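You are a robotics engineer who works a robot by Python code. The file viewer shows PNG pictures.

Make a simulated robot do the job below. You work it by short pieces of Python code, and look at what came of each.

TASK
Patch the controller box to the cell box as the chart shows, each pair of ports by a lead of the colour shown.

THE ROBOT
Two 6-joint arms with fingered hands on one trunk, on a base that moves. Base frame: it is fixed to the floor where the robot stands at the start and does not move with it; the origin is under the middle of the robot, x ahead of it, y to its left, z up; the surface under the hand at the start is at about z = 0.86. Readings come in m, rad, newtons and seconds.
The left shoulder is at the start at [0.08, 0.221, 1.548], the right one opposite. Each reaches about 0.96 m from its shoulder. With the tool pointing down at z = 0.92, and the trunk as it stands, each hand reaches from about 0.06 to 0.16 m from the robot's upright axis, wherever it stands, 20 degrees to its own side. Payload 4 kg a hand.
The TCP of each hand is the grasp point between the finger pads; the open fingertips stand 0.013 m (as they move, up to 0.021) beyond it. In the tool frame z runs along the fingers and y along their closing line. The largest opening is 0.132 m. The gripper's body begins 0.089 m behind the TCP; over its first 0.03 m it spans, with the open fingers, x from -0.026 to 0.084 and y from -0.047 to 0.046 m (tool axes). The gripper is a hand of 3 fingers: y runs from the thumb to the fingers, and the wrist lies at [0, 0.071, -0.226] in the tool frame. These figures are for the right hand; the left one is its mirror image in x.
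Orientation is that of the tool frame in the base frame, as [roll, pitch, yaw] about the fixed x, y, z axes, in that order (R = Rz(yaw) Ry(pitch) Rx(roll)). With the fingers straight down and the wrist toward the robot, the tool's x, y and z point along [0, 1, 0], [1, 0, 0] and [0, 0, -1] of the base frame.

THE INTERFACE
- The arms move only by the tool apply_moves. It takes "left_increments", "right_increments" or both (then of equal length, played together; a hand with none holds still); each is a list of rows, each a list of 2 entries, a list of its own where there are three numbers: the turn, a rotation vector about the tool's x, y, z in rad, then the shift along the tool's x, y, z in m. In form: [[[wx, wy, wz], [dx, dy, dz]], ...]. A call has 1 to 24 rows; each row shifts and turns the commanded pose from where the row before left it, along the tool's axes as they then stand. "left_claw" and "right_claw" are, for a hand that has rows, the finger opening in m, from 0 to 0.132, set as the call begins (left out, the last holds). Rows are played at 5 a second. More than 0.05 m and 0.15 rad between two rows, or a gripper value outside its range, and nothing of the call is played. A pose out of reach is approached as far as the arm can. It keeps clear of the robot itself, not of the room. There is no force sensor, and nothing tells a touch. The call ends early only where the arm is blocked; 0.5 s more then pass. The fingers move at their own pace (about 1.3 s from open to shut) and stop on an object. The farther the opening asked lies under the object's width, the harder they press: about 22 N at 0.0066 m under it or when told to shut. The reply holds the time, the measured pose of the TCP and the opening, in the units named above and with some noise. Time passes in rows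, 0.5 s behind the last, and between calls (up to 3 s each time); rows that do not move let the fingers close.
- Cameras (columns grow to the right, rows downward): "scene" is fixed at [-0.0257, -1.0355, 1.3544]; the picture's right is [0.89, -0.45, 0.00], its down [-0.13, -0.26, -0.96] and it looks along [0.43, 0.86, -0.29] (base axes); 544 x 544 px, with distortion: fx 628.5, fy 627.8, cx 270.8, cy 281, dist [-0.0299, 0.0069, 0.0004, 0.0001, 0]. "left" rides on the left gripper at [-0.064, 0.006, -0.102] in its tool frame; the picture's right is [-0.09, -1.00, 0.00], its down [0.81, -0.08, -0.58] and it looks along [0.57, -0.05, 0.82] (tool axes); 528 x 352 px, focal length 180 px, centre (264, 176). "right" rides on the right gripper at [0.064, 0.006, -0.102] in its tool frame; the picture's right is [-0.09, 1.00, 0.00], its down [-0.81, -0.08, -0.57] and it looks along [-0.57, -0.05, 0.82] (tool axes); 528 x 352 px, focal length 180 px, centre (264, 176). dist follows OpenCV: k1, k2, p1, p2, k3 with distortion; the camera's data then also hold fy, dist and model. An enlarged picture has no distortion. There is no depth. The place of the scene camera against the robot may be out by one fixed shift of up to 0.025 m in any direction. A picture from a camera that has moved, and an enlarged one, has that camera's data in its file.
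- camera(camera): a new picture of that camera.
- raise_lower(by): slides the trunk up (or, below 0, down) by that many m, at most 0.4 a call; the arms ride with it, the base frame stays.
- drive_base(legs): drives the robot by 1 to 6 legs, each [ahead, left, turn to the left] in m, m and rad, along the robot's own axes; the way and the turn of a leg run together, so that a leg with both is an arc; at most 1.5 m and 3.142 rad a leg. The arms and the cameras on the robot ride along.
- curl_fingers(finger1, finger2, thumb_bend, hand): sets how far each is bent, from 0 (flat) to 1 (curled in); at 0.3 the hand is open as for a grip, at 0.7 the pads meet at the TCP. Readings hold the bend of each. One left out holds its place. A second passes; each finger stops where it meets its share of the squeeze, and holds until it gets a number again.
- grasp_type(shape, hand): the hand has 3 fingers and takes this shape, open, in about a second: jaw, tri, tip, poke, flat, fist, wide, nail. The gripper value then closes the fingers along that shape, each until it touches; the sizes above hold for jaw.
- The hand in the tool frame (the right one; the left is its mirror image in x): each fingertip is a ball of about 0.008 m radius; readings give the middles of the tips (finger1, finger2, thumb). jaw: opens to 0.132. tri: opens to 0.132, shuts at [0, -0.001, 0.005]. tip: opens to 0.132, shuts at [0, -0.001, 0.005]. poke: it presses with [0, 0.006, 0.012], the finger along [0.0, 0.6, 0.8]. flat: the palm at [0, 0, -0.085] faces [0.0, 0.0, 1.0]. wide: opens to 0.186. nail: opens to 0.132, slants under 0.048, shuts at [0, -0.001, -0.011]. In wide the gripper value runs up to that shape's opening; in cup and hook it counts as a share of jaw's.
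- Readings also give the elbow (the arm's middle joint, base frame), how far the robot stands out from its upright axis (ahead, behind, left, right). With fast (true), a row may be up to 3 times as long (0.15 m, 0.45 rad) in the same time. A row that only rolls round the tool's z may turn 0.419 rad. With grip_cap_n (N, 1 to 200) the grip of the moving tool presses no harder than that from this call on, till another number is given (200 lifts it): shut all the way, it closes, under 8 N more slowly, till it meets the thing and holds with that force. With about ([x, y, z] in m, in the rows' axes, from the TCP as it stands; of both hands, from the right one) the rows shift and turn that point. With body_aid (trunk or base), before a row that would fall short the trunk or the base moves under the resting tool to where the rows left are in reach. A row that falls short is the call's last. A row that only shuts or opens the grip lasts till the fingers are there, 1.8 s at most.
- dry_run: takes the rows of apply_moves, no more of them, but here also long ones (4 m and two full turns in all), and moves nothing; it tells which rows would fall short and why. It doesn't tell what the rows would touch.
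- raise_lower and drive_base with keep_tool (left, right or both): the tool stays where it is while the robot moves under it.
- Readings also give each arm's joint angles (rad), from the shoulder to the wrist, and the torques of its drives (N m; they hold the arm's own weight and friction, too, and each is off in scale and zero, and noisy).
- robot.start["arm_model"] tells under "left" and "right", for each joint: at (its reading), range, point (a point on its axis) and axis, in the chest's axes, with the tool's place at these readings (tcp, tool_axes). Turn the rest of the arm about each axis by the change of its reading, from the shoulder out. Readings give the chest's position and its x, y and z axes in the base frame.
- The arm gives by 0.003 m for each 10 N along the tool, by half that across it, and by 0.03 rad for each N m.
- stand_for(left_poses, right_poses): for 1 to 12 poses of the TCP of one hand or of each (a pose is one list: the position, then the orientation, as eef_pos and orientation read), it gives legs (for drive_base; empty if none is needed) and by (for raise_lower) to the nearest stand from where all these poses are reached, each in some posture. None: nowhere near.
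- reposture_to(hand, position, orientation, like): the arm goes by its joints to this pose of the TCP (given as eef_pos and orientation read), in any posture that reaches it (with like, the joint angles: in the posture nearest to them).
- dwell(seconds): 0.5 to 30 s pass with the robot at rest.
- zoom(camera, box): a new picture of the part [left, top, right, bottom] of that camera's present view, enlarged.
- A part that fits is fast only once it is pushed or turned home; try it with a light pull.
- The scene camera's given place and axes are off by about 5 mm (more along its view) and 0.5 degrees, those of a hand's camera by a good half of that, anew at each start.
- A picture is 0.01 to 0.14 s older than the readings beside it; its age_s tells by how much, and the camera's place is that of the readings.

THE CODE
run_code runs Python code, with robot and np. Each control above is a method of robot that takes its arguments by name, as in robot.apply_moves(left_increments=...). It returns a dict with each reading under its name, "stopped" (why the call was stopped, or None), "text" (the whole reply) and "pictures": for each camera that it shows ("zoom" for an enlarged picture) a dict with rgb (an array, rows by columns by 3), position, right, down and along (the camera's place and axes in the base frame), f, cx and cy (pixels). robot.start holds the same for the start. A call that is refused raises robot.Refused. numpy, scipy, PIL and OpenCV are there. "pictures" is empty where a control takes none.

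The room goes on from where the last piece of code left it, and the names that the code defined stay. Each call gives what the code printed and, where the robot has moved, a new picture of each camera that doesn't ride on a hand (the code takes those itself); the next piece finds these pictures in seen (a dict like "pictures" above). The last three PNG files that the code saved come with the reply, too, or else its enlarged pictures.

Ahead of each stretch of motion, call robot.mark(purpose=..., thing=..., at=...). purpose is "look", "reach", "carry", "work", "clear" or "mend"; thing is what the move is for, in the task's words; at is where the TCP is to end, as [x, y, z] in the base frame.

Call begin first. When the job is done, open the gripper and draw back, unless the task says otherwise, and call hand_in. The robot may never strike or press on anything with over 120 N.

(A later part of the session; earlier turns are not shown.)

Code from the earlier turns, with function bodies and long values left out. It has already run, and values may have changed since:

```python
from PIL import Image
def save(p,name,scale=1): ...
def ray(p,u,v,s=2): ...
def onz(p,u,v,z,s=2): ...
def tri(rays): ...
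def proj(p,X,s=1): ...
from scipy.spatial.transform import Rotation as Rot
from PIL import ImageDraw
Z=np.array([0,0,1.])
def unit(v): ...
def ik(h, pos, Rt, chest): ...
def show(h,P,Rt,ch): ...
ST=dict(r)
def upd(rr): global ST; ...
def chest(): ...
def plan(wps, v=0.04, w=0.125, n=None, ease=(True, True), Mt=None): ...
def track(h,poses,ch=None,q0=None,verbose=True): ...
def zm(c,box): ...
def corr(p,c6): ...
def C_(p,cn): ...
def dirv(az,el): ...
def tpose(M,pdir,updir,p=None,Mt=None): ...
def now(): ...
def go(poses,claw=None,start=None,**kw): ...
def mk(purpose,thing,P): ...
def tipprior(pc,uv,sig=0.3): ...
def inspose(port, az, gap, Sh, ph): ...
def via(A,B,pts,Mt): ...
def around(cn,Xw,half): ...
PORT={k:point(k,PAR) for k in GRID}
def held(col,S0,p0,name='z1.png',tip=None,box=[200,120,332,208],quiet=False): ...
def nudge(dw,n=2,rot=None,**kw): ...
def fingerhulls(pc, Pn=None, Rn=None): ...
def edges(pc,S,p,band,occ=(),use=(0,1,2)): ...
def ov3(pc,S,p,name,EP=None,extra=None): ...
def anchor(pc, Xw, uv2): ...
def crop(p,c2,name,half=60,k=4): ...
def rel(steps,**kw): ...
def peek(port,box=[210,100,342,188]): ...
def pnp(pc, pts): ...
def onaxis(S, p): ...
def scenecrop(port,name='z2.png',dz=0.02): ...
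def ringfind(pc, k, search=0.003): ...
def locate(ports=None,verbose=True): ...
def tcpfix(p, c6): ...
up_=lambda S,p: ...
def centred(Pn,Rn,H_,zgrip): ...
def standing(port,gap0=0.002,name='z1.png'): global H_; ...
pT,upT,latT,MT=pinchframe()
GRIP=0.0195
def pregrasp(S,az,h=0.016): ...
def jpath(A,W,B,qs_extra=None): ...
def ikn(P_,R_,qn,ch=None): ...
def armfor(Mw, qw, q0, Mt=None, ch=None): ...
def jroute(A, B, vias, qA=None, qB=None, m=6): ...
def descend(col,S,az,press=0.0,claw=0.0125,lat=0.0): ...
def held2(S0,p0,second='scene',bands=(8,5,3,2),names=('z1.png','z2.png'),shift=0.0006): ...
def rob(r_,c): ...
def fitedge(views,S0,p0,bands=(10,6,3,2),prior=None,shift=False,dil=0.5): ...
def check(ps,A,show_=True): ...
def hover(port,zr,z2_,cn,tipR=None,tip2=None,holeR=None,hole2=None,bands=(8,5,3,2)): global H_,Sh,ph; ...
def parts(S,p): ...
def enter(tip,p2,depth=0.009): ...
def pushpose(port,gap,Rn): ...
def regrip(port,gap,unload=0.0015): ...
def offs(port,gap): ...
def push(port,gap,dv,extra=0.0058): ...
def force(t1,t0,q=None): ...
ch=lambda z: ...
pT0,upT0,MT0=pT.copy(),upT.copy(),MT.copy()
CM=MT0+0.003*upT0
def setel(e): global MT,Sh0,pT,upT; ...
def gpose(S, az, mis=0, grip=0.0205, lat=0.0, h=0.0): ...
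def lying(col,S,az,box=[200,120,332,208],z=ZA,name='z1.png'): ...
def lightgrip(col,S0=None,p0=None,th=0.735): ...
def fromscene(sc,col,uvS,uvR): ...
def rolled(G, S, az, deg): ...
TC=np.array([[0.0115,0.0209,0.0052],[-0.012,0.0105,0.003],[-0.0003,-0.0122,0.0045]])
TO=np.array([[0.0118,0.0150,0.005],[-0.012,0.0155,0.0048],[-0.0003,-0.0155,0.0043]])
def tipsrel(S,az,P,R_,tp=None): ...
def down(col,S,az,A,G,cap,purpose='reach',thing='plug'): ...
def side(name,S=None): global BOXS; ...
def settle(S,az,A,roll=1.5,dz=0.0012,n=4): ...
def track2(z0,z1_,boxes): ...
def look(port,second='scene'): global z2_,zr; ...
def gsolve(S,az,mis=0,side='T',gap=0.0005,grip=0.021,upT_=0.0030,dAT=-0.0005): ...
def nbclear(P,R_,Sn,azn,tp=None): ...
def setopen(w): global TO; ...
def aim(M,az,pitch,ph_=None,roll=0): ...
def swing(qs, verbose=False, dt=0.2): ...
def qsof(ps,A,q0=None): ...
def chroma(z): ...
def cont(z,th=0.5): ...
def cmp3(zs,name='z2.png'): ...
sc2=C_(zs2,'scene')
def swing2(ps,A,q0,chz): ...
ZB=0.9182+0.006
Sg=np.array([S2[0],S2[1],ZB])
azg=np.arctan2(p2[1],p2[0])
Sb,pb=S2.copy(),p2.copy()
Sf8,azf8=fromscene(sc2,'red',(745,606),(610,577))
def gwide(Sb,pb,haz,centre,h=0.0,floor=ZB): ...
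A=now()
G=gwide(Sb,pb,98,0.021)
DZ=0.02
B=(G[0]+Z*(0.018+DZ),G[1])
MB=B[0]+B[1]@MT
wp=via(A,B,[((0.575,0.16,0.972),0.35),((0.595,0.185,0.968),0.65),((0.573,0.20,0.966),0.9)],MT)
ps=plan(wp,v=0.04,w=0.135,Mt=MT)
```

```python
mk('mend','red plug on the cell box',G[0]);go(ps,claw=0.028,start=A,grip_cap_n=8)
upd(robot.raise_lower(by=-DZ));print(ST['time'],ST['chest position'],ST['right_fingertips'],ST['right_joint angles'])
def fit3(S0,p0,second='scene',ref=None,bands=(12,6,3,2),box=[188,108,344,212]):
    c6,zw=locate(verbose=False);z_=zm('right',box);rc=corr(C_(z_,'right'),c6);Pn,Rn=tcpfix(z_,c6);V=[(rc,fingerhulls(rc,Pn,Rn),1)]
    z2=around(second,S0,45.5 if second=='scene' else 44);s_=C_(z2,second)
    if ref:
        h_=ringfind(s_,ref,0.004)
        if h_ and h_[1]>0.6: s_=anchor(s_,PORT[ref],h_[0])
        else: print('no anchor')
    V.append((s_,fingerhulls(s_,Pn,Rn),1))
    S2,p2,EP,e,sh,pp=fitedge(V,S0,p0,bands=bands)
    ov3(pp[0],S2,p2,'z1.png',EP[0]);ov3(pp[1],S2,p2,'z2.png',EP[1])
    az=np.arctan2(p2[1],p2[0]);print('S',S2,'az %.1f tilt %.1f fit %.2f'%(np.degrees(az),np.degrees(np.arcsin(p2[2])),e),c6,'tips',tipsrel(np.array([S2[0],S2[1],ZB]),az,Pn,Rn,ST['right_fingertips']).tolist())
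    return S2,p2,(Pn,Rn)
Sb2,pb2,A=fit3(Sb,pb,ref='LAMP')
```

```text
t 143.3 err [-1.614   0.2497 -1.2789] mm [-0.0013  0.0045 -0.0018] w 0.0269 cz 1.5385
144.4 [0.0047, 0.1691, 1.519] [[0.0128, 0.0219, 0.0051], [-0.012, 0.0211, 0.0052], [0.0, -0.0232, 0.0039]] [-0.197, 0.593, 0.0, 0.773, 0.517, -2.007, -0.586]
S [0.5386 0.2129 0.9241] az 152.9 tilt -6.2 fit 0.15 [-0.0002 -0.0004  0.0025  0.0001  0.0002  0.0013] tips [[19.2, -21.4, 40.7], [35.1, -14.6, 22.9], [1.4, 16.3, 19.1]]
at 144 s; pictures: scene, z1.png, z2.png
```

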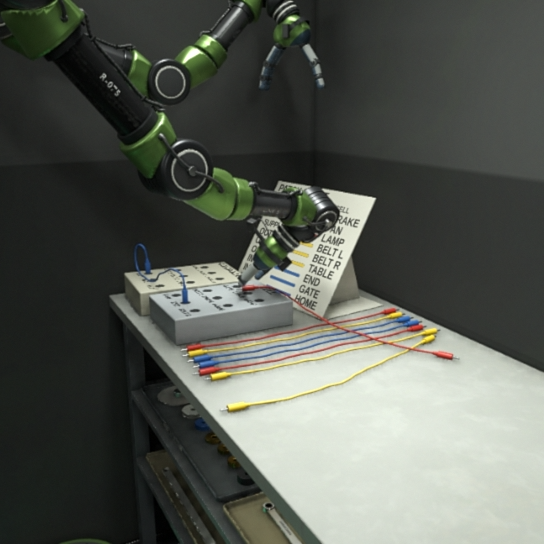

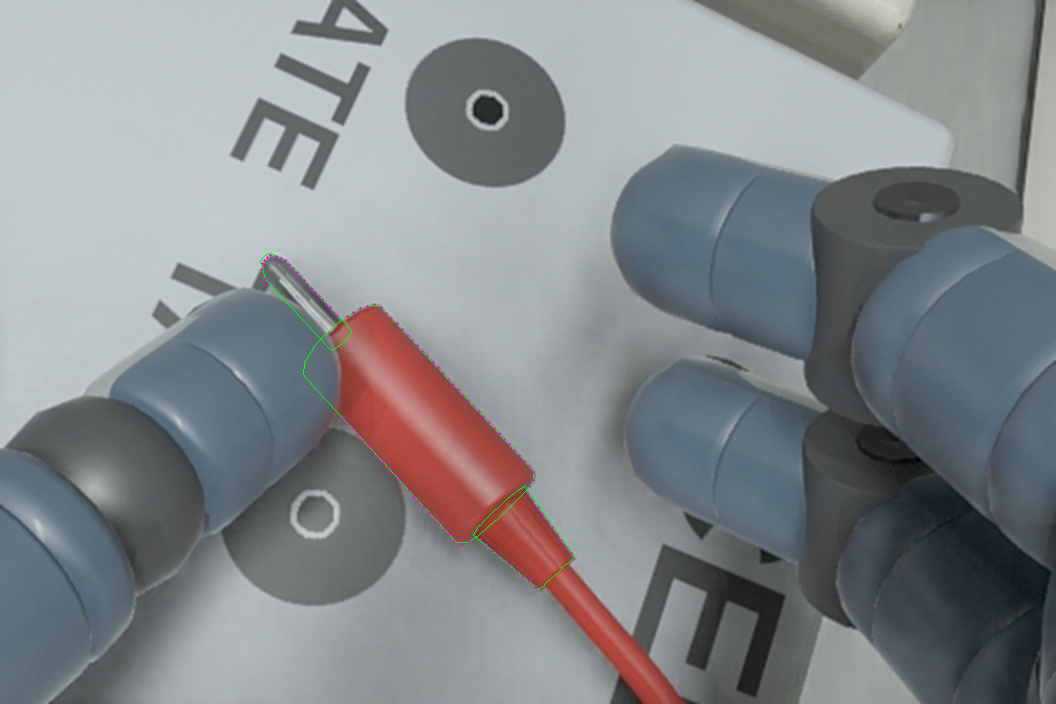

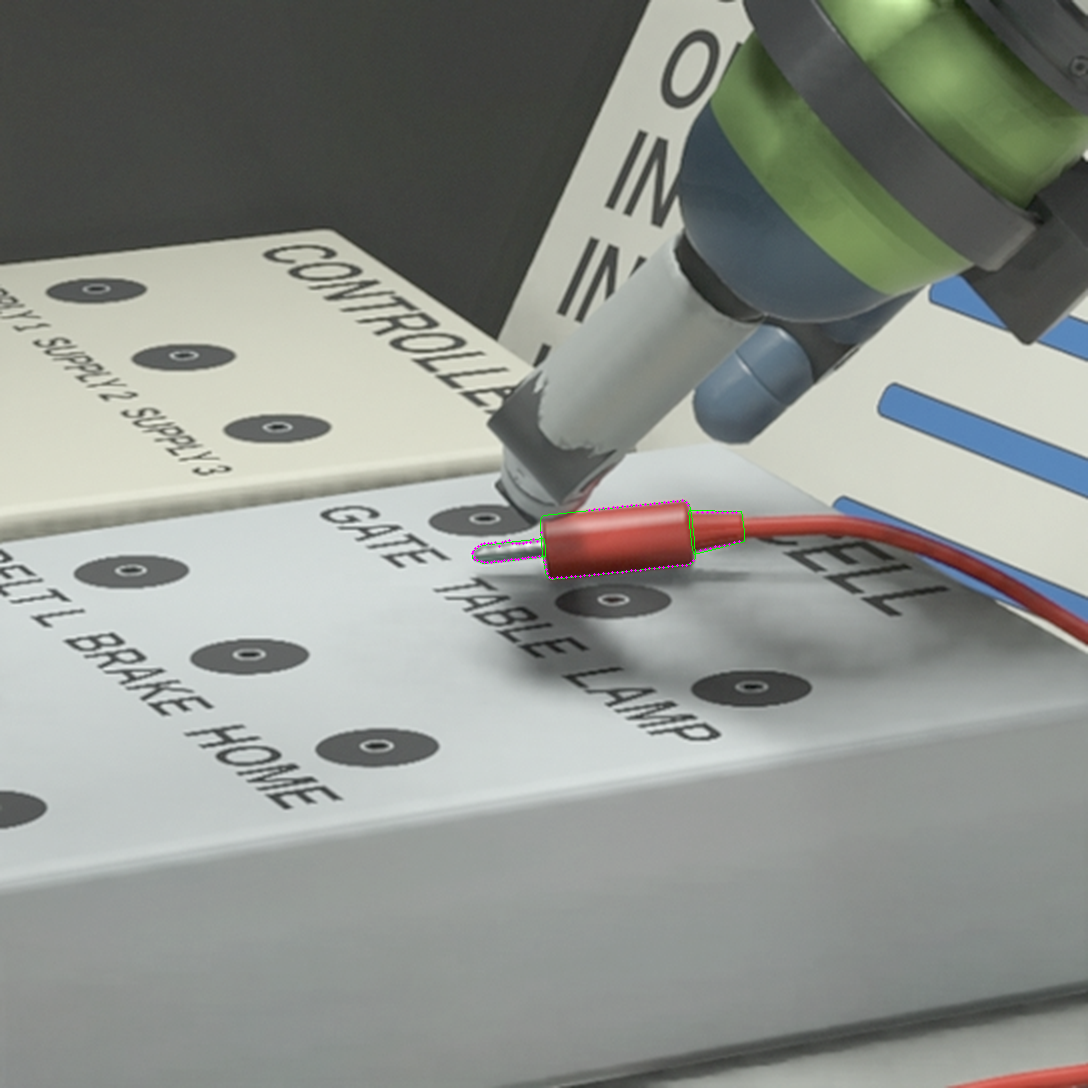

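```python
pz=dirv(np.arctan2(pb2[1],pb2[0]),0);lf=np.cross(Z,pz)
G=(A[0]-pz*0.004-lf*0.0003-Z*0.0154,A[1]);t0=ST['right_joint torques']
mk('mend','red plug on the cell box',G[0])
go([(G[0]+Z*0.009,G[1]),(G[0]+Z*0.003,G[1]),G],start=A);print(force(ST['right_joint torques'],t0))
go([(G[0]-Z*0.001,G[1]),(G[0]-Z*0.002,G[1])],start=G,claw=0.0125);print(force(ST['right_joint torques'],t0),ST['right_fingertips'])
zr=zm('right',[200,120,332,208]);save(zr,'z1.png',2);zs_=around('scene',Sb,45.5);save(zs_,'z2.png',2)
```

```text
t 145.6 err [-2.1457  0.3931  2.7947] mm [0.0042 0.0026 0.0013] w 0.0274 cz 1.5191
[ 1.2348 -0.3278 -2.7315]
t 148.0 err [-0.6457 -0.9069  2.0947] mm [ 0.004   0.0014 -0.0004] w 0.0125 cz 1.519
[-0.4555 -0.2797  0.6525] [[0.0131, 0.013, 0.0044], [-0.0119, 0.0134, 0.0055], [0.0008, -0.0136, 0.0031]]
at 148 s; pictures: scene, z1.png, z2.png
```

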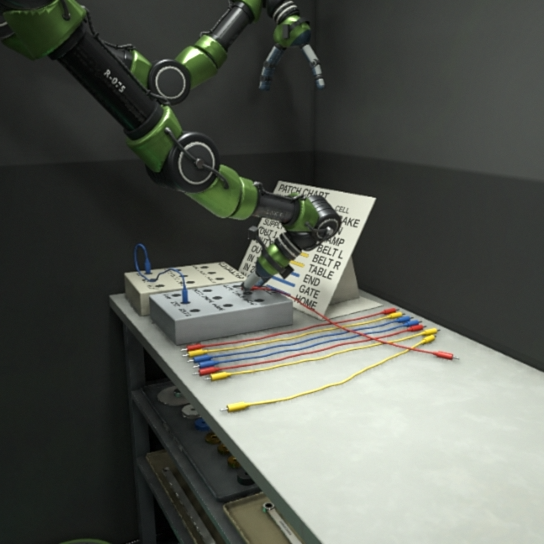

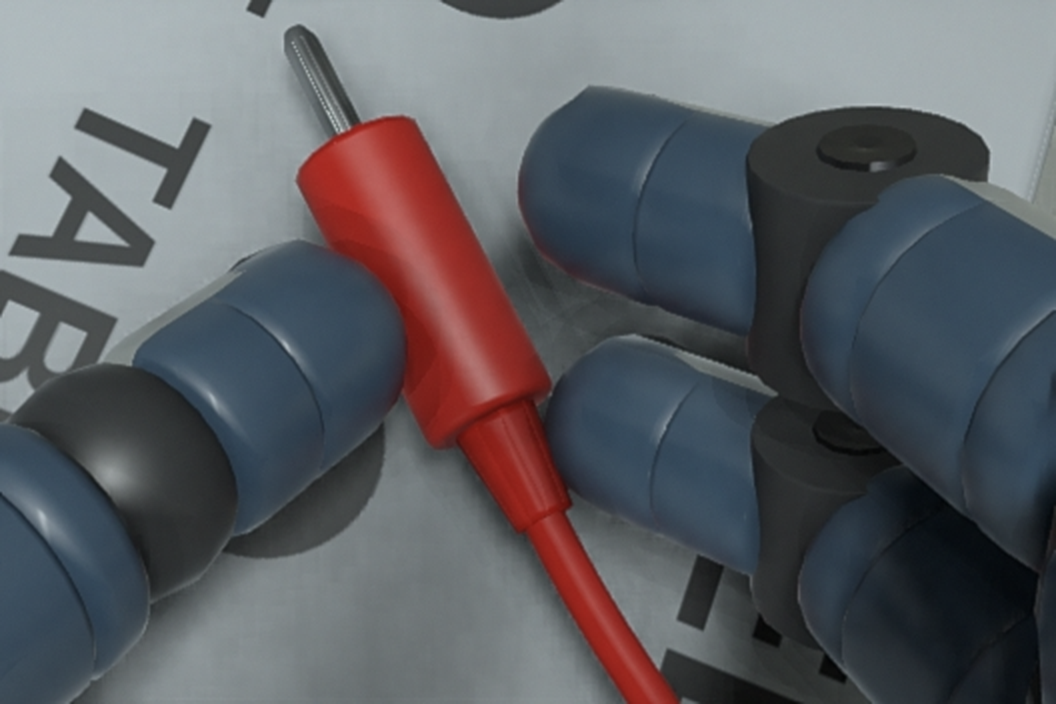

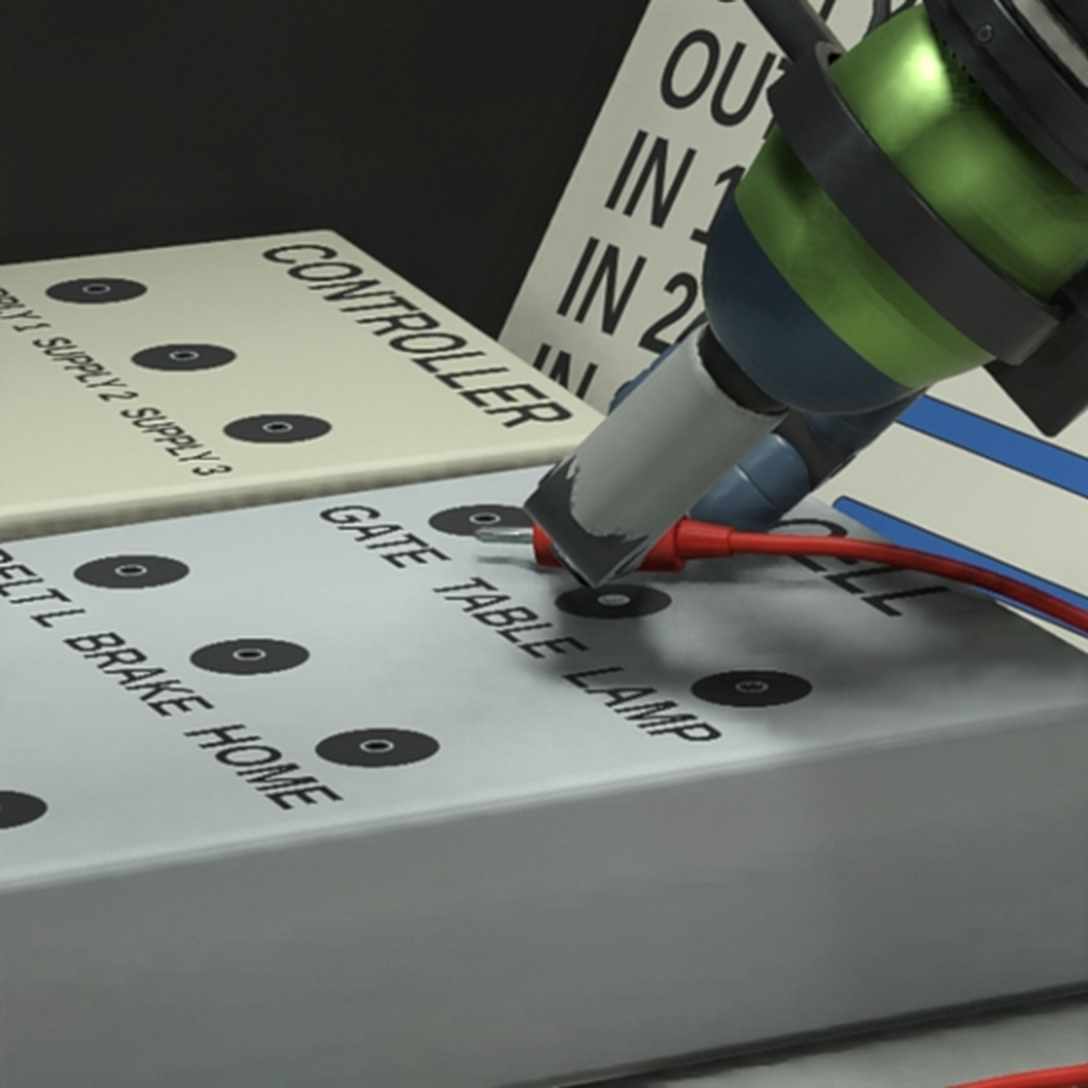

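```python
S0=np.array([0.538,0.216,ZB]);Sb3,pb3,A=fit3(S0,dirv(np.radians(135),-0.06),ref='LAMP',bands=(25,14,6,3,2));print(ST['right_joint angles'])
```

```text
S [0.54   0.2205 0.9238] az 130.3 tilt 2.2 fit 0.58 [-0.001  -0.0001  0.0021 -0.0008 -0.0001  0.0015] tips [[16.4, -13.5, 22.0], [33.6, -14.8, 3.9], [19.0, 11.2, 6.4]]
[-0.192, 0.639, 0.0, 0.641, 0.496, -1.934, -0.635]
at 148 s; pictures: z1.png, z2.png
```

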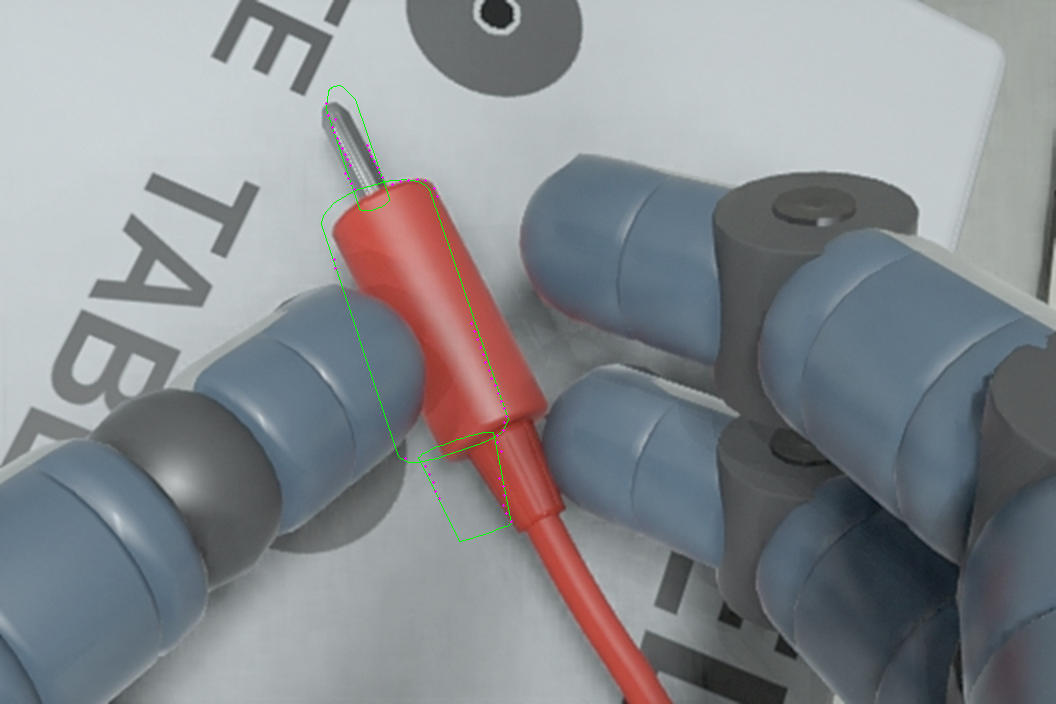

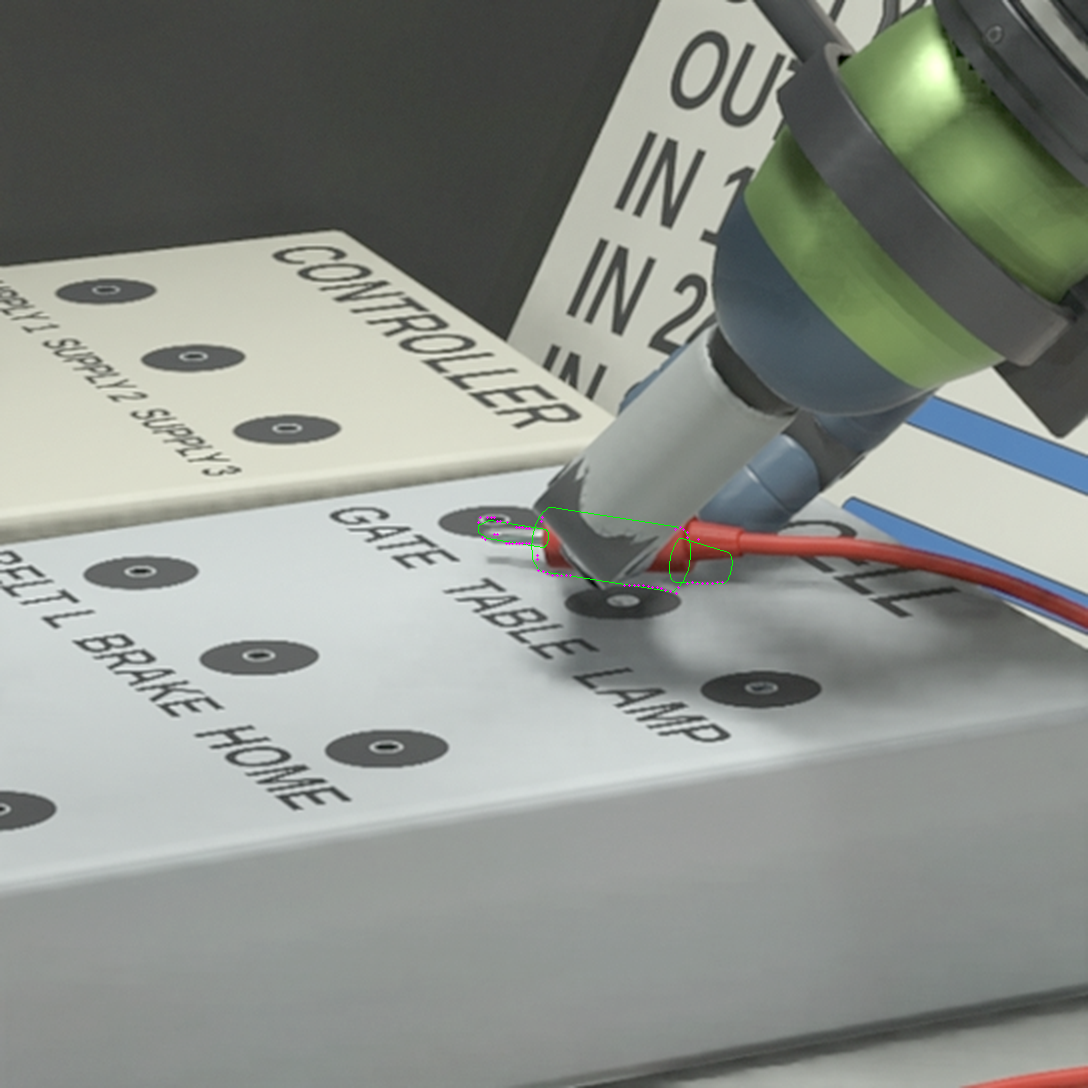

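```python
def fit3(S0,p0,second='scene',ref=None,bands=(6,3,2),box=[188,108,344,212],pts=None,at=None):
    c6,zw=locate(verbose=False);z_=zm('right',box);rc=corr(C_(z_,'right'),c6);Pn,Rn=tcpfix(z_,c6);V=[(rc,fingerhulls(rc,Pn,Rn),1)]
    z2=around(second,S0 if at is None else at,45.5 if second=='scene' else 44);s_=C_(z2,second)
    if ref:
        h_=ringfind(s_,ref,0.004)
        if h_ and h_[1]>0.6: s_=anchor(s_,PORT[ref],h_[0])
        else: print('no anchor')
    V.append((s_,fingerhulls(s_,Pn,Rn),1));prior=None
    if pts:
        tw,e1=tri([ray(rc,*pts[0]),ray(s_,*pts[1])]);rw,e2=tri([ray(rc,*pts[2]),ray(s_,*pts[3])]);p0=unit(tw-rw);S0=(tw+rw)/2+p0*(0.026-0.0141)
        print('by eye',np.linalg.norm(tw-rw),e1[0],e2[0],S0,p0);prior=lambda S,p:np.r_[(S+p*0.0141-tw),(S-p*0.038-rw)]/0.0004
    S2,p2,EP,e,sh,pp=fitedge(V,S0,p0,bands=bands,prior=prior)
    ov3(pp[0],S2,p2,'z1.png',EP[0]);ov3(pp[1],S2,p2,'z2.png',EP[1])
    az=np.arctan2(p2[1],p2[0]);print('S',S2,'az %.1f tilt %.1f fit %.2f'%(np.degrees(az),np.degrees(np.arcsin(p2[2])),e),'tips',tipsrel(np.array([S2[0],S2[1],ZB]),az,Pn,Rn,ST['right_fingertips']).tolist())
    return S2,p2,(Pn,Rn)
Sb3,pb3,A=fit3(S0,None,ref='LAMP',pts=[(331,103),(485,536),(544,521),(741,542)])
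```

```text
by eye 0.05203906442650924 0.00020401244536119353 0.00020869042236898864 [0.5416 0.2201 0.924 ] [-0.729   0.6821 -0.0578]
S [0.5411 0.22   0.9241] az 137.4 tilt -3.1 fit 0.15 tips [[16.8, -11.0, 22.0], [34.0, -10.2, 3.9], [16.3, 13.8, 6.4]]
at 148 s; pictures: z1.png, z2.png
```

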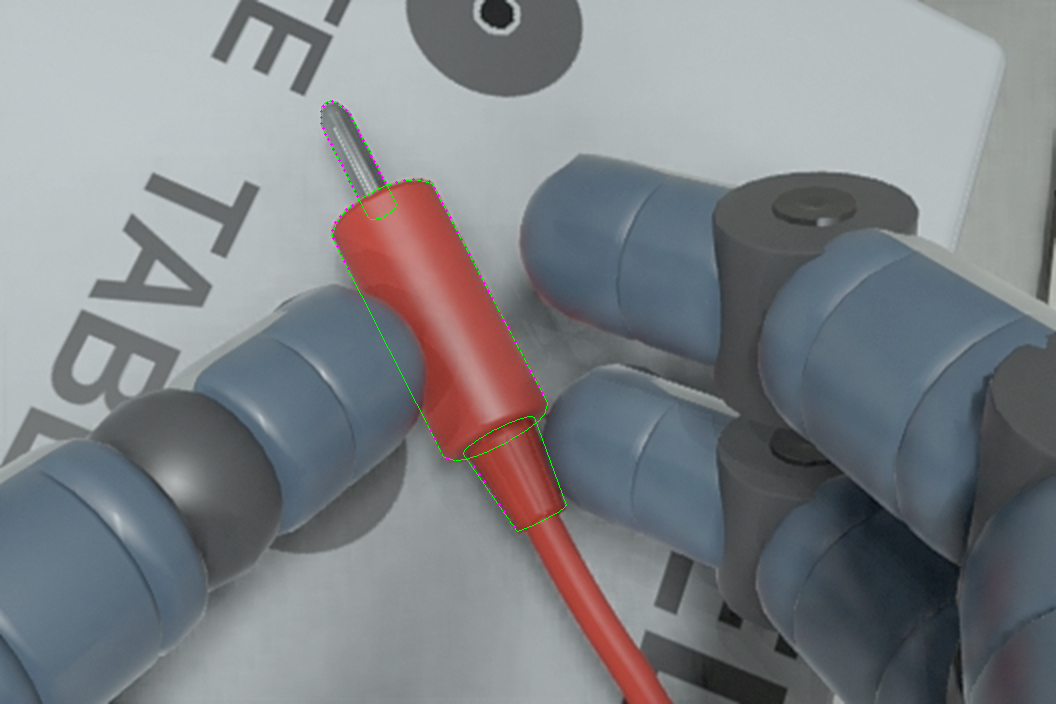

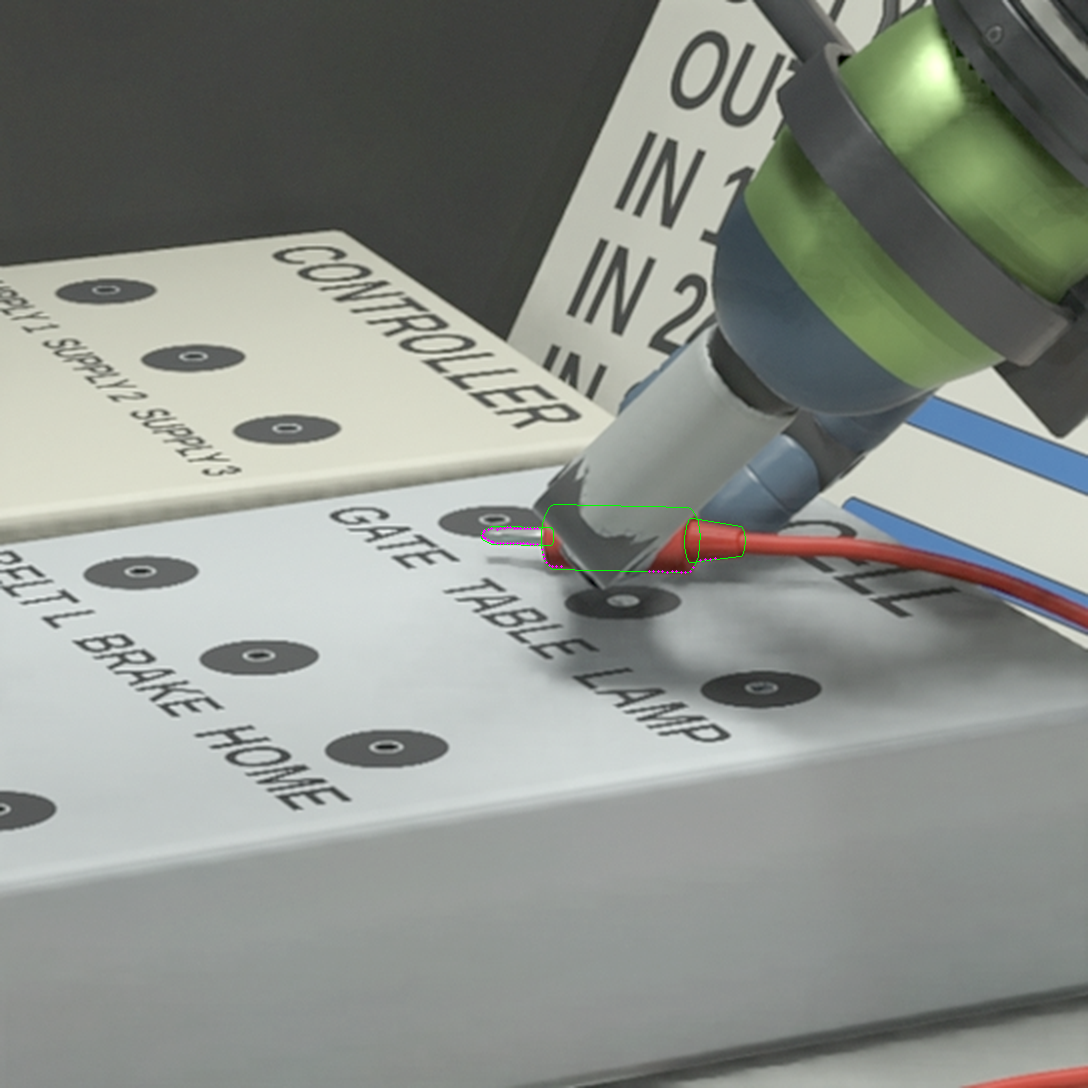

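```python
az3=np.arctan2(pb3[1],pb3[0]);pz=dirv(az3,0);lf=np.cross(Z,pz);D=Rot.from_rotvec(Z*np.radians(5)).as_matrix();c=A[0]+A[1]@CM
G=(c+D@(A[0]-c)+pz*0.0086-lf*0.001-Z*0.0003,D@A[1]);print(show('right',*G,chest()))
setopen(0.0175);print(tipsrel(np.array([Sb3[0],Sb3[1],ZB]),az3,*G))
ps=[A,A]+plan([A,G],v=0.004,w=0.05)
if check(ps,A):
    t0=ST['right_joint torques'];go(ps,start=A,claw=0.0175);print(force(ST['right_joint torques'],t0),ST['right_fingertips'])
    zr=zm('right',[200,120,332,208]);save(zr,'z1.png',2)
```

```text
[-0.21  0.76  0.4   0.43 -1.86 -0.75] m=0.15 | [-0.21  0.76  0.4  -2.71  1.86  2.39] m=0.15
[[  8.9 -15.   21.6]
 [ 26.1 -15.2   5.1]
 [  7.7  16.7   3.4]]
right 6 rows; far: [] min margin 0.11 max step 0.08 end q [-0.21  0.76  0.    0.4   0.43 -1.86 -0.75]
right clear {'table': (0.06, 5, 2), 'back': (0.198, 5, 10), 'left': (0.28, 5, 0), 'cell': (-0.0, 5, 2), 'ctrl': (0.067, 5, 0), 'chart': (0.086, 5, 10)}
every row is in reach
t 150.1 err [ 0.4507 -1.6346  2.1796] mm [ 0.0041  0.0093 -0.0024] w 0.0175 cz 1.519
[-0.1312  1.7865 -4.2359] [[0.0123, 0.0172, 0.0045], [-0.0116, 0.0172, 0.0055], [0.0004, -0.0164, 0.0037]]
at 150 s; pictures: scene, z1.png
```

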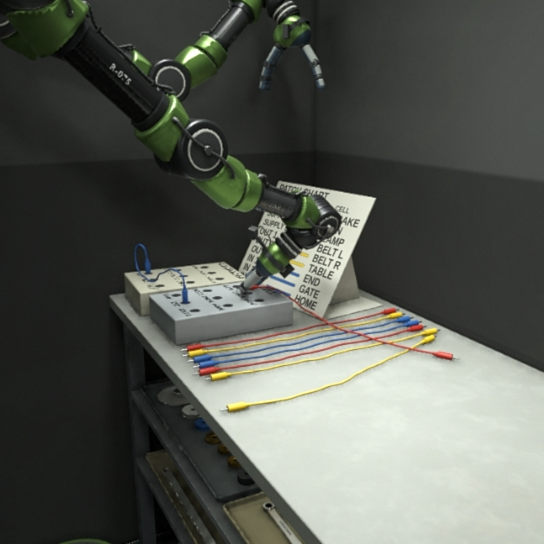

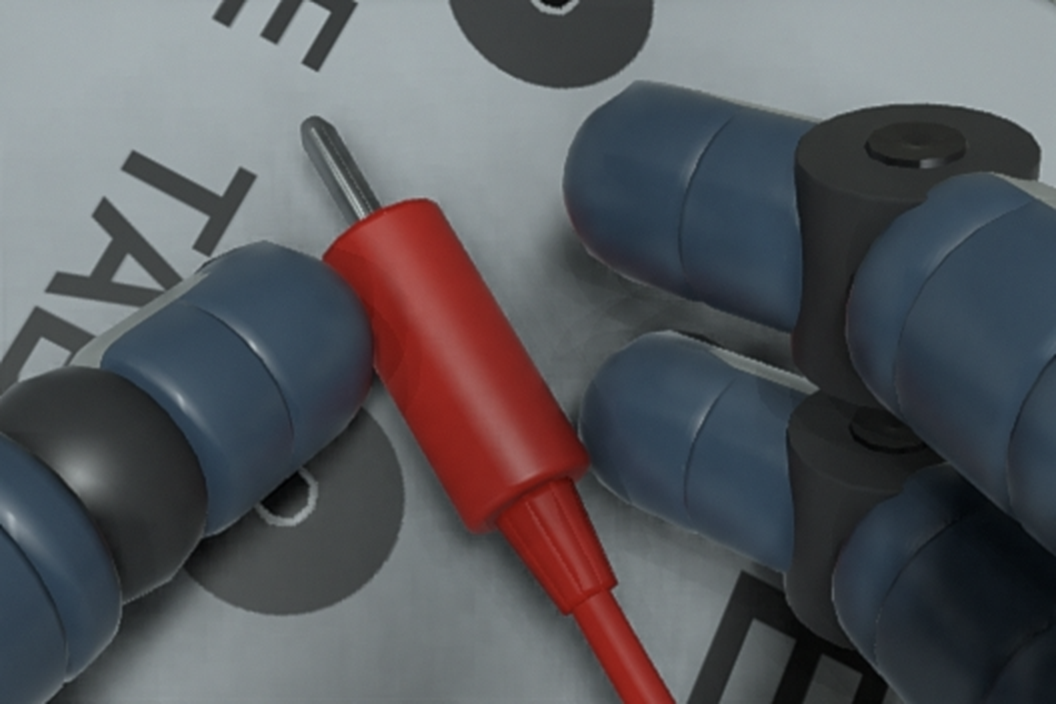

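```python
r=upd(robot.curl_fingers(finger1=0.625,finger2=0.765,thumb_bend=0.725,hand='right'));print(r['time'],r['right_fingertips'],r['right_bend'],force(ST['right_joint torques'],t0))
zr=zm('right',[188,108,344,212]);save(zr,'z1.png',2);zs_=around('scene',S0,45.5);save(zs_,'z2.png',2)
```

```text
151.3 [[0.0125, 0.0221, 0.0048], [-0.0117, 0.0107, 0.0038], [0.0001, -0.0119, 0.0059]] [0.62, 0.7, 0.7] [ 1.8573  1.2839 -4.2396]
at 151 s; pictures: scene, z1.png, z2.png
```

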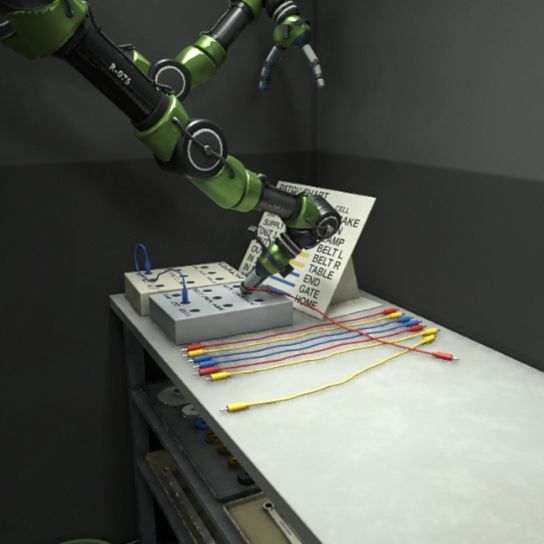

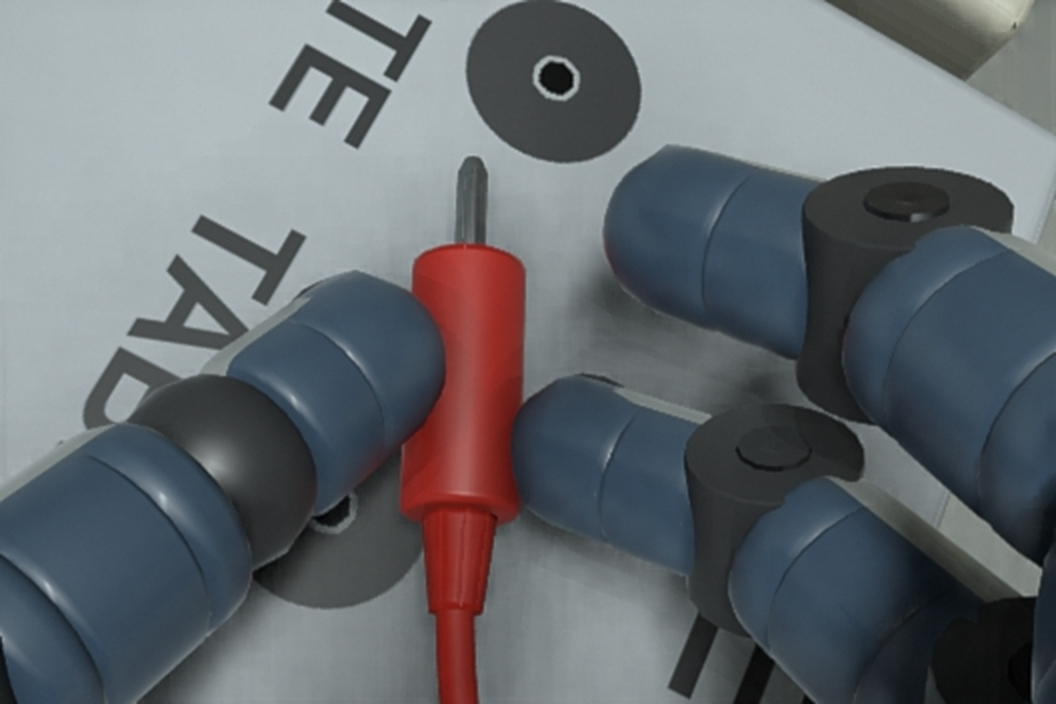

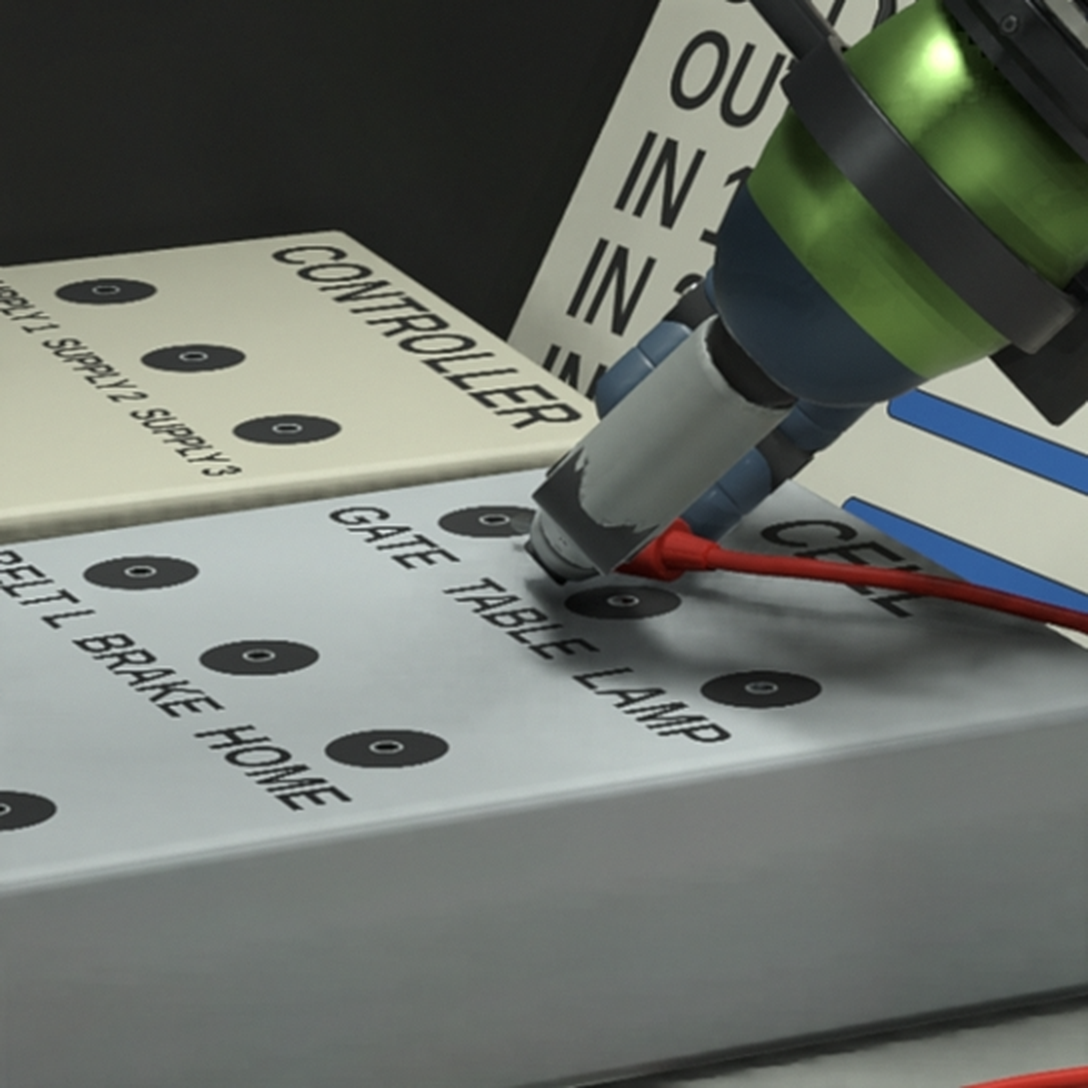

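```python
c6,zw=locate();z_=zm('right',[188,108,344,212]);rc=corr(C_(z_,'right'),c6);Pn,Rn=tcpfix(z_,c6)
tw=onz(rc,472,156,ZB-0.001);rw=onz(rc,455,610,ZB+0.002);p0=unit(tw-rw)
S2,p2,EP,e,sh,pp=fitedge([(rc,fingerhulls(rc,Pn,Rn),1)],tw-p0*0.0141,p0,bands=(6,3,2),prior=lambda S,p:np.array([(S[2]-ZB)/0.0001]))
ov3(pp[0],S2,p2,'z1.png',EP[0]);az=np.arctan2(p2[1],p2[0]);print(S2,np.degrees(az),np.degrees(np.arcsin(p2[2])),e,tipsrel(np.array([S2[0],S2[1],ZB]),az,Pn,Rn,TC))
Sh,ph=Rn.T@(S2-Pn),Rn.T@p2;print(Sh,ph,ST['right_joint angles'])
A=(Pn,Rn);B=inspose('LAMP',-165,0.012,Sh,ph);M0=Pn+Rn@MT
for dz in(0.0,0.04):
    A1=(Pn+Z*dz,Rn)
    wp=via(A1,B,[(M0+[0.006,-0.004,0.012+dz*0.7],0.05),((0.59,0.18,0.957+dz*0.3),0.35),((0.575,0.155,0.966),0.68)],MT)
    ps=plan(wp,v=0.02,w=0.08,Mt=MT);res=track('right',ps,ch=ch(1.519+dz));print(len(ps),np.round(swing2(ps,A1,ST['right_joint angles'],1.519+dz)[::4],3).tolist())
```

```text
ports ['BELT L', 'BRAKE', 'HOME', 'GATE', 'SUPPLY 3'] [ 0.0006  0.0016  0.0026 -0.0009  0.0008  0.0009] res 0.7
[0.5453 0.2227 0.9242] 112.91114545702602 -4.232595388829631 0.18517402560340546 [[  3.8 -16.1  23. ]
 [ 21.7 -12.6   4.8]
 [ 15.3  12.1   5.5]]
[ 0.0023 -0.0007  0.021 ] [0.5936 0.0812 0.8006] [-0.213, 0.716, 0.0, 0.496, 0.447, -1.908, -0.724]
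right 27 rows; far: [] min margin 0.05 max step 0.14 end q [-0.54 -0.1   0.    1.76 -0.85 -1.13 -1.23]
27 [[0.001, -0.006, 0.01], [0.008, -0.029, 0.021], [0.017, -0.046, 0.018], [0.03, -0.068, 0.018], [0.048, -0.089, 0.014], [0.065, -0.107, 0.003], [0.077, -0.126, -0.019]]
right 27 rows; far: [] min margin 0.14 max step 0.13 end q [-0.54 -0.09  0.    1.64 -0.89 -1.06 -1.13]
27 [[0.0, -0.002, 0.001], [0.007, -0.021, 0.002], [0.015, -0.039, -0.002], [0.03, -0.062, -0.004], [0.047, -0.083, -0.011], [0.062, -0.102, -0.024], [0.072, -0.122, -0.05]]
at 151 s; pictures: z1.png
```

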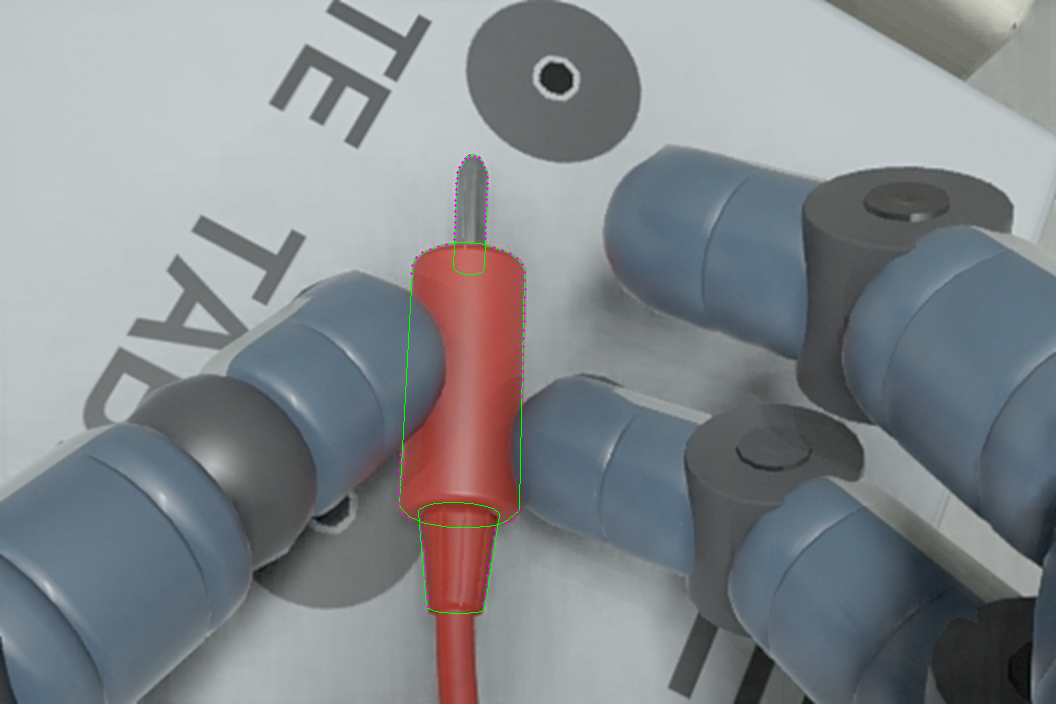

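```python
zw=zm('right',[0,40,400,307]);rcw=corr(C_(zw,'right'),c6);im=Image.fromarray(zw['rgb']).resize((1056,704),Image.BICUBIC);d=ImageDraw.Draw(im)
for yy,cl in[(0.102,'lime'),(0.100,'red')]:
    pts=proj(rcw,np.array([[x_,yy,0.9182] for x_ in np.linspace(0.40,0.6,20)]),2);d.line([tuple(p) for p in pts],fill=cl)
im.save('z1.png')
for x_ in(0.46,0.50,0.54):
    for haz in(115,125,135):
        out=[]
        for z in(1.50,1.519,1.54):
            for roll in(0,-14):
                P,R_=aim((x_,0.104,ZB),haz,0,pT,roll=roll);s=ik('right',P,R_,ch(z));out.append([round(float(v),2) for v in s[0][0][[3,5]]] if s else 'far')
        print(x_,haz,out)
```

```text
0.46 115 [[1.13, -2.28], [1.35, -2.15], [1.06, -2.22], [1.29, -2.09], [0.96, -2.14], [1.21, -2.03]]
0.46 125 [[1.03, -2.27], [1.26, -2.16], [0.94, -2.2], [1.19, -2.1], [0.83, -2.12], [1.1, -2.03]]
0.46 135 [[0.93, -2.23], [1.17, -2.15], [0.83, -2.16], [1.09, -2.08], [0.7, -2.07], [1.0, -2.01]]
0.5 115 [[0.91, -2.2], [1.18, -2.1], [0.81, -2.13], [1.11, -2.04], [0.67, -2.03], [1.02, -1.97]]
0.5 125 [[0.77, -2.16], [1.07, -2.09], [0.64, -2.07], [0.99, -2.03], [0.41, -1.93], [0.88, -1.95]]
0.5 135 [[0.6, -2.1], [0.95, -2.07], [0.39, -1.96], [0.86, -2.0], 'far', [0.74, -1.91]]
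0.54 115 [[0.56, -2.05], [0.97, -2.03], [0.22, -1.86], [0.88, -1.96], 'far', [0.76, -1.88]]
0.54 125 ['far', [0.81, -2.0], 'far', [0.7, -1.92], 'far', [0.53, -1.8]]
0.54 135 ['far', [0.63, -1.93], 'far', [0.45, -1.82], 'far', 'far']
at 151 s; pictures: z1.png
```

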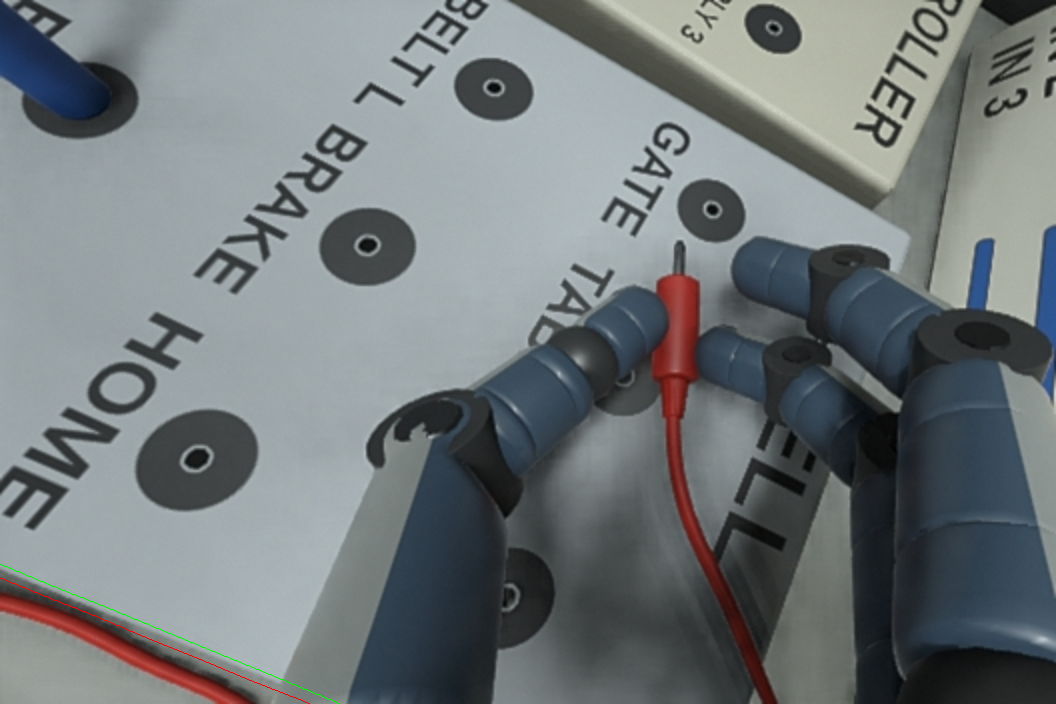

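```python
def qq(P,R_,z):
    s=ik('right',P,R_,ch(z));return [round(float(v),2) for v in s[0][0][[3,5]]] if s else 'far'
print('right edge, roll -10; trunk 1.519 1.54 1.56')
for x_ in(0.44,0.46,0.48,0.50):
    for haz in(145,160,170): print(x_,haz,[qq(*aim((x_,0.104,ZB),haz,0,pT,roll=-10),z) for z in(1.519,1.54,1.56)])
print('far edge, roll +10; trunk 1.46 1.49 1.519')
for y_ in(0.125,0.16):
    for haz in(50,60,70,80): print(y_,haz,[qq(*aim((0.609,y_,ZB),haz,0,pT,roll=10),z) for z in(1.46,1.49,1.519)])
```

```text
right edge, roll -10; trunk 1.519 1.54 1.56
0.44 145 [[1.05, -2.12], [0.95, -2.04], [0.85, -1.97]]
0.44 160 [[0.94, -2.06], [0.83, -1.98], [0.7, -1.89]]
0.44 170 [[0.88, -2.01], [0.76, -1.93], [0.62, -1.83]]
0.46 145 [[0.94, -2.08], [0.83, -2.0], [0.7, -1.9]]
0.46 160 [[0.81, -2.0], [0.67, -1.91], [0.48, -1.79]]
0.46 170 [[0.74, -1.95], [0.58, -1.85], 'far']
0.48 145 [[0.8, -2.02], [0.66, -1.93], [0.47, -1.8]]
0.48 160 [[0.63, -1.93], [0.41, -1.79], 'far']
0.48 170 [[0.53, -1.86], 'far', 'far']
0.5 145 [[0.62, -1.95], [0.38, -1.8], 'far']
0.5 160 [[0.25, -1.74], 'far', 'far']
0.5 170 ['far', 'far', 'far']
far edge, roll +10; trunk 1.46 1.49 1.519
0.125 50 [[1.24, -1.86], [1.13, -1.8], [1.01, -1.74]]
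0.125 60 [[1.09, -1.97], [0.96, -1.9], [0.81, -1.83]]
0.125 70 [[0.9, -2.05], [0.74, -1.96], [0.51, -1.84]]
0.125 80 [[0.64, -2.07], [0.28, -1.88], 'far']
0.16 50 [[1.24, -1.81], [1.13, -1.75], [1.0, -1.69]]
0.16 60 [[1.08, -1.92], [0.96, -1.85], [0.81, -1.78]]
0.16 70 [[0.89, -2.0], [0.73, -1.92], [0.49, -1.8]]
0.16 80 [[0.63, -2.03], 'far', 'far']
at 151 s; pictures: none, as the robot has not moved
```

```python
def pinchpt(Sh,ph): return Sh+ph*(((TC[1]+TC[2])/2-Sh)@ph)
A=now();Mp=pinchpt(Sh,ph);M0=A[0]+A[1]@Mp;print(M0,(Sh-Mp)@ph)
def aimp(M,az,pitch,roll=0):
    p=dirv(np.radians(az),-np.radians(pitch));up=dirv(np.radians(az),np.radians(90-pitch))
    up=Rot.from_rotvec(p*np.radians(roll)).apply(up);return tpose(np.array(M),p,up,p=ph,Mt=Mp)
B=aimp((0.492,0.105,ZB+0.007),161,1,-10)
wp=via(A,B,[(M0+[-0.003,-0.006,0.005],0.04),((0.525,0.15,ZB+0.007),0.42)],Mp)
ps=plan(wp,v=0.018,w=0.1,Mt=Mp);ok=check(ps,A);print(swing(qsof(ps,A))[-1],np.round([q[0][[3,5]] for q in track('right',ps,verbose=False)],2).tolist())
print([np.round(((p_+TC@r_.T)[:,2]-0.9182)*1e3).tolist() for p_,r_ in ps])
```

```text
[0.5509 0.2058 0.9283] 0.018860999905636278
right 11 rows; far: [4, 5, 6, 7, 8] min margin 0.08 max step 0.55 end q [-0.18  0.8   0.    0.32 -0.08 -1.86 -1.66]
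right clear {'table': (0.063, 10, 2), 'back': (0.187, 5, 10), 'left': (0.285, 0, 0), 'cell': (0.004, 7, 2), 'ctrl': (0.075, 0, 0), 'chart': (0.085, 8, 10)}
every row is in reach
Traceback (most recent call last):
  File "code137", line 8, in <module>
    ps=plan(wp,v=0.018,w=0.1,Mt=Mp);ok=check(ps,A);print(swing(qsof(ps,A))[-1],np.round([q[0][[3,5]] for q in track('right',ps,verbose=False)],2).tolist())
                                                               ~~~~^^^^^^
  File "code115", line 14, in qsof
    q0=ikn(*A,np.array(ST['right_joint angles'] if q0 is None else q0));return [q0]+[x[0] for x in track('right',ps,q0=q0,verbose=False)]
                                                                                     ~^^^
TypeError: 'NoneType' object is not subscriptable
at 151 s; pictures: scene, 677_zoom.png
```

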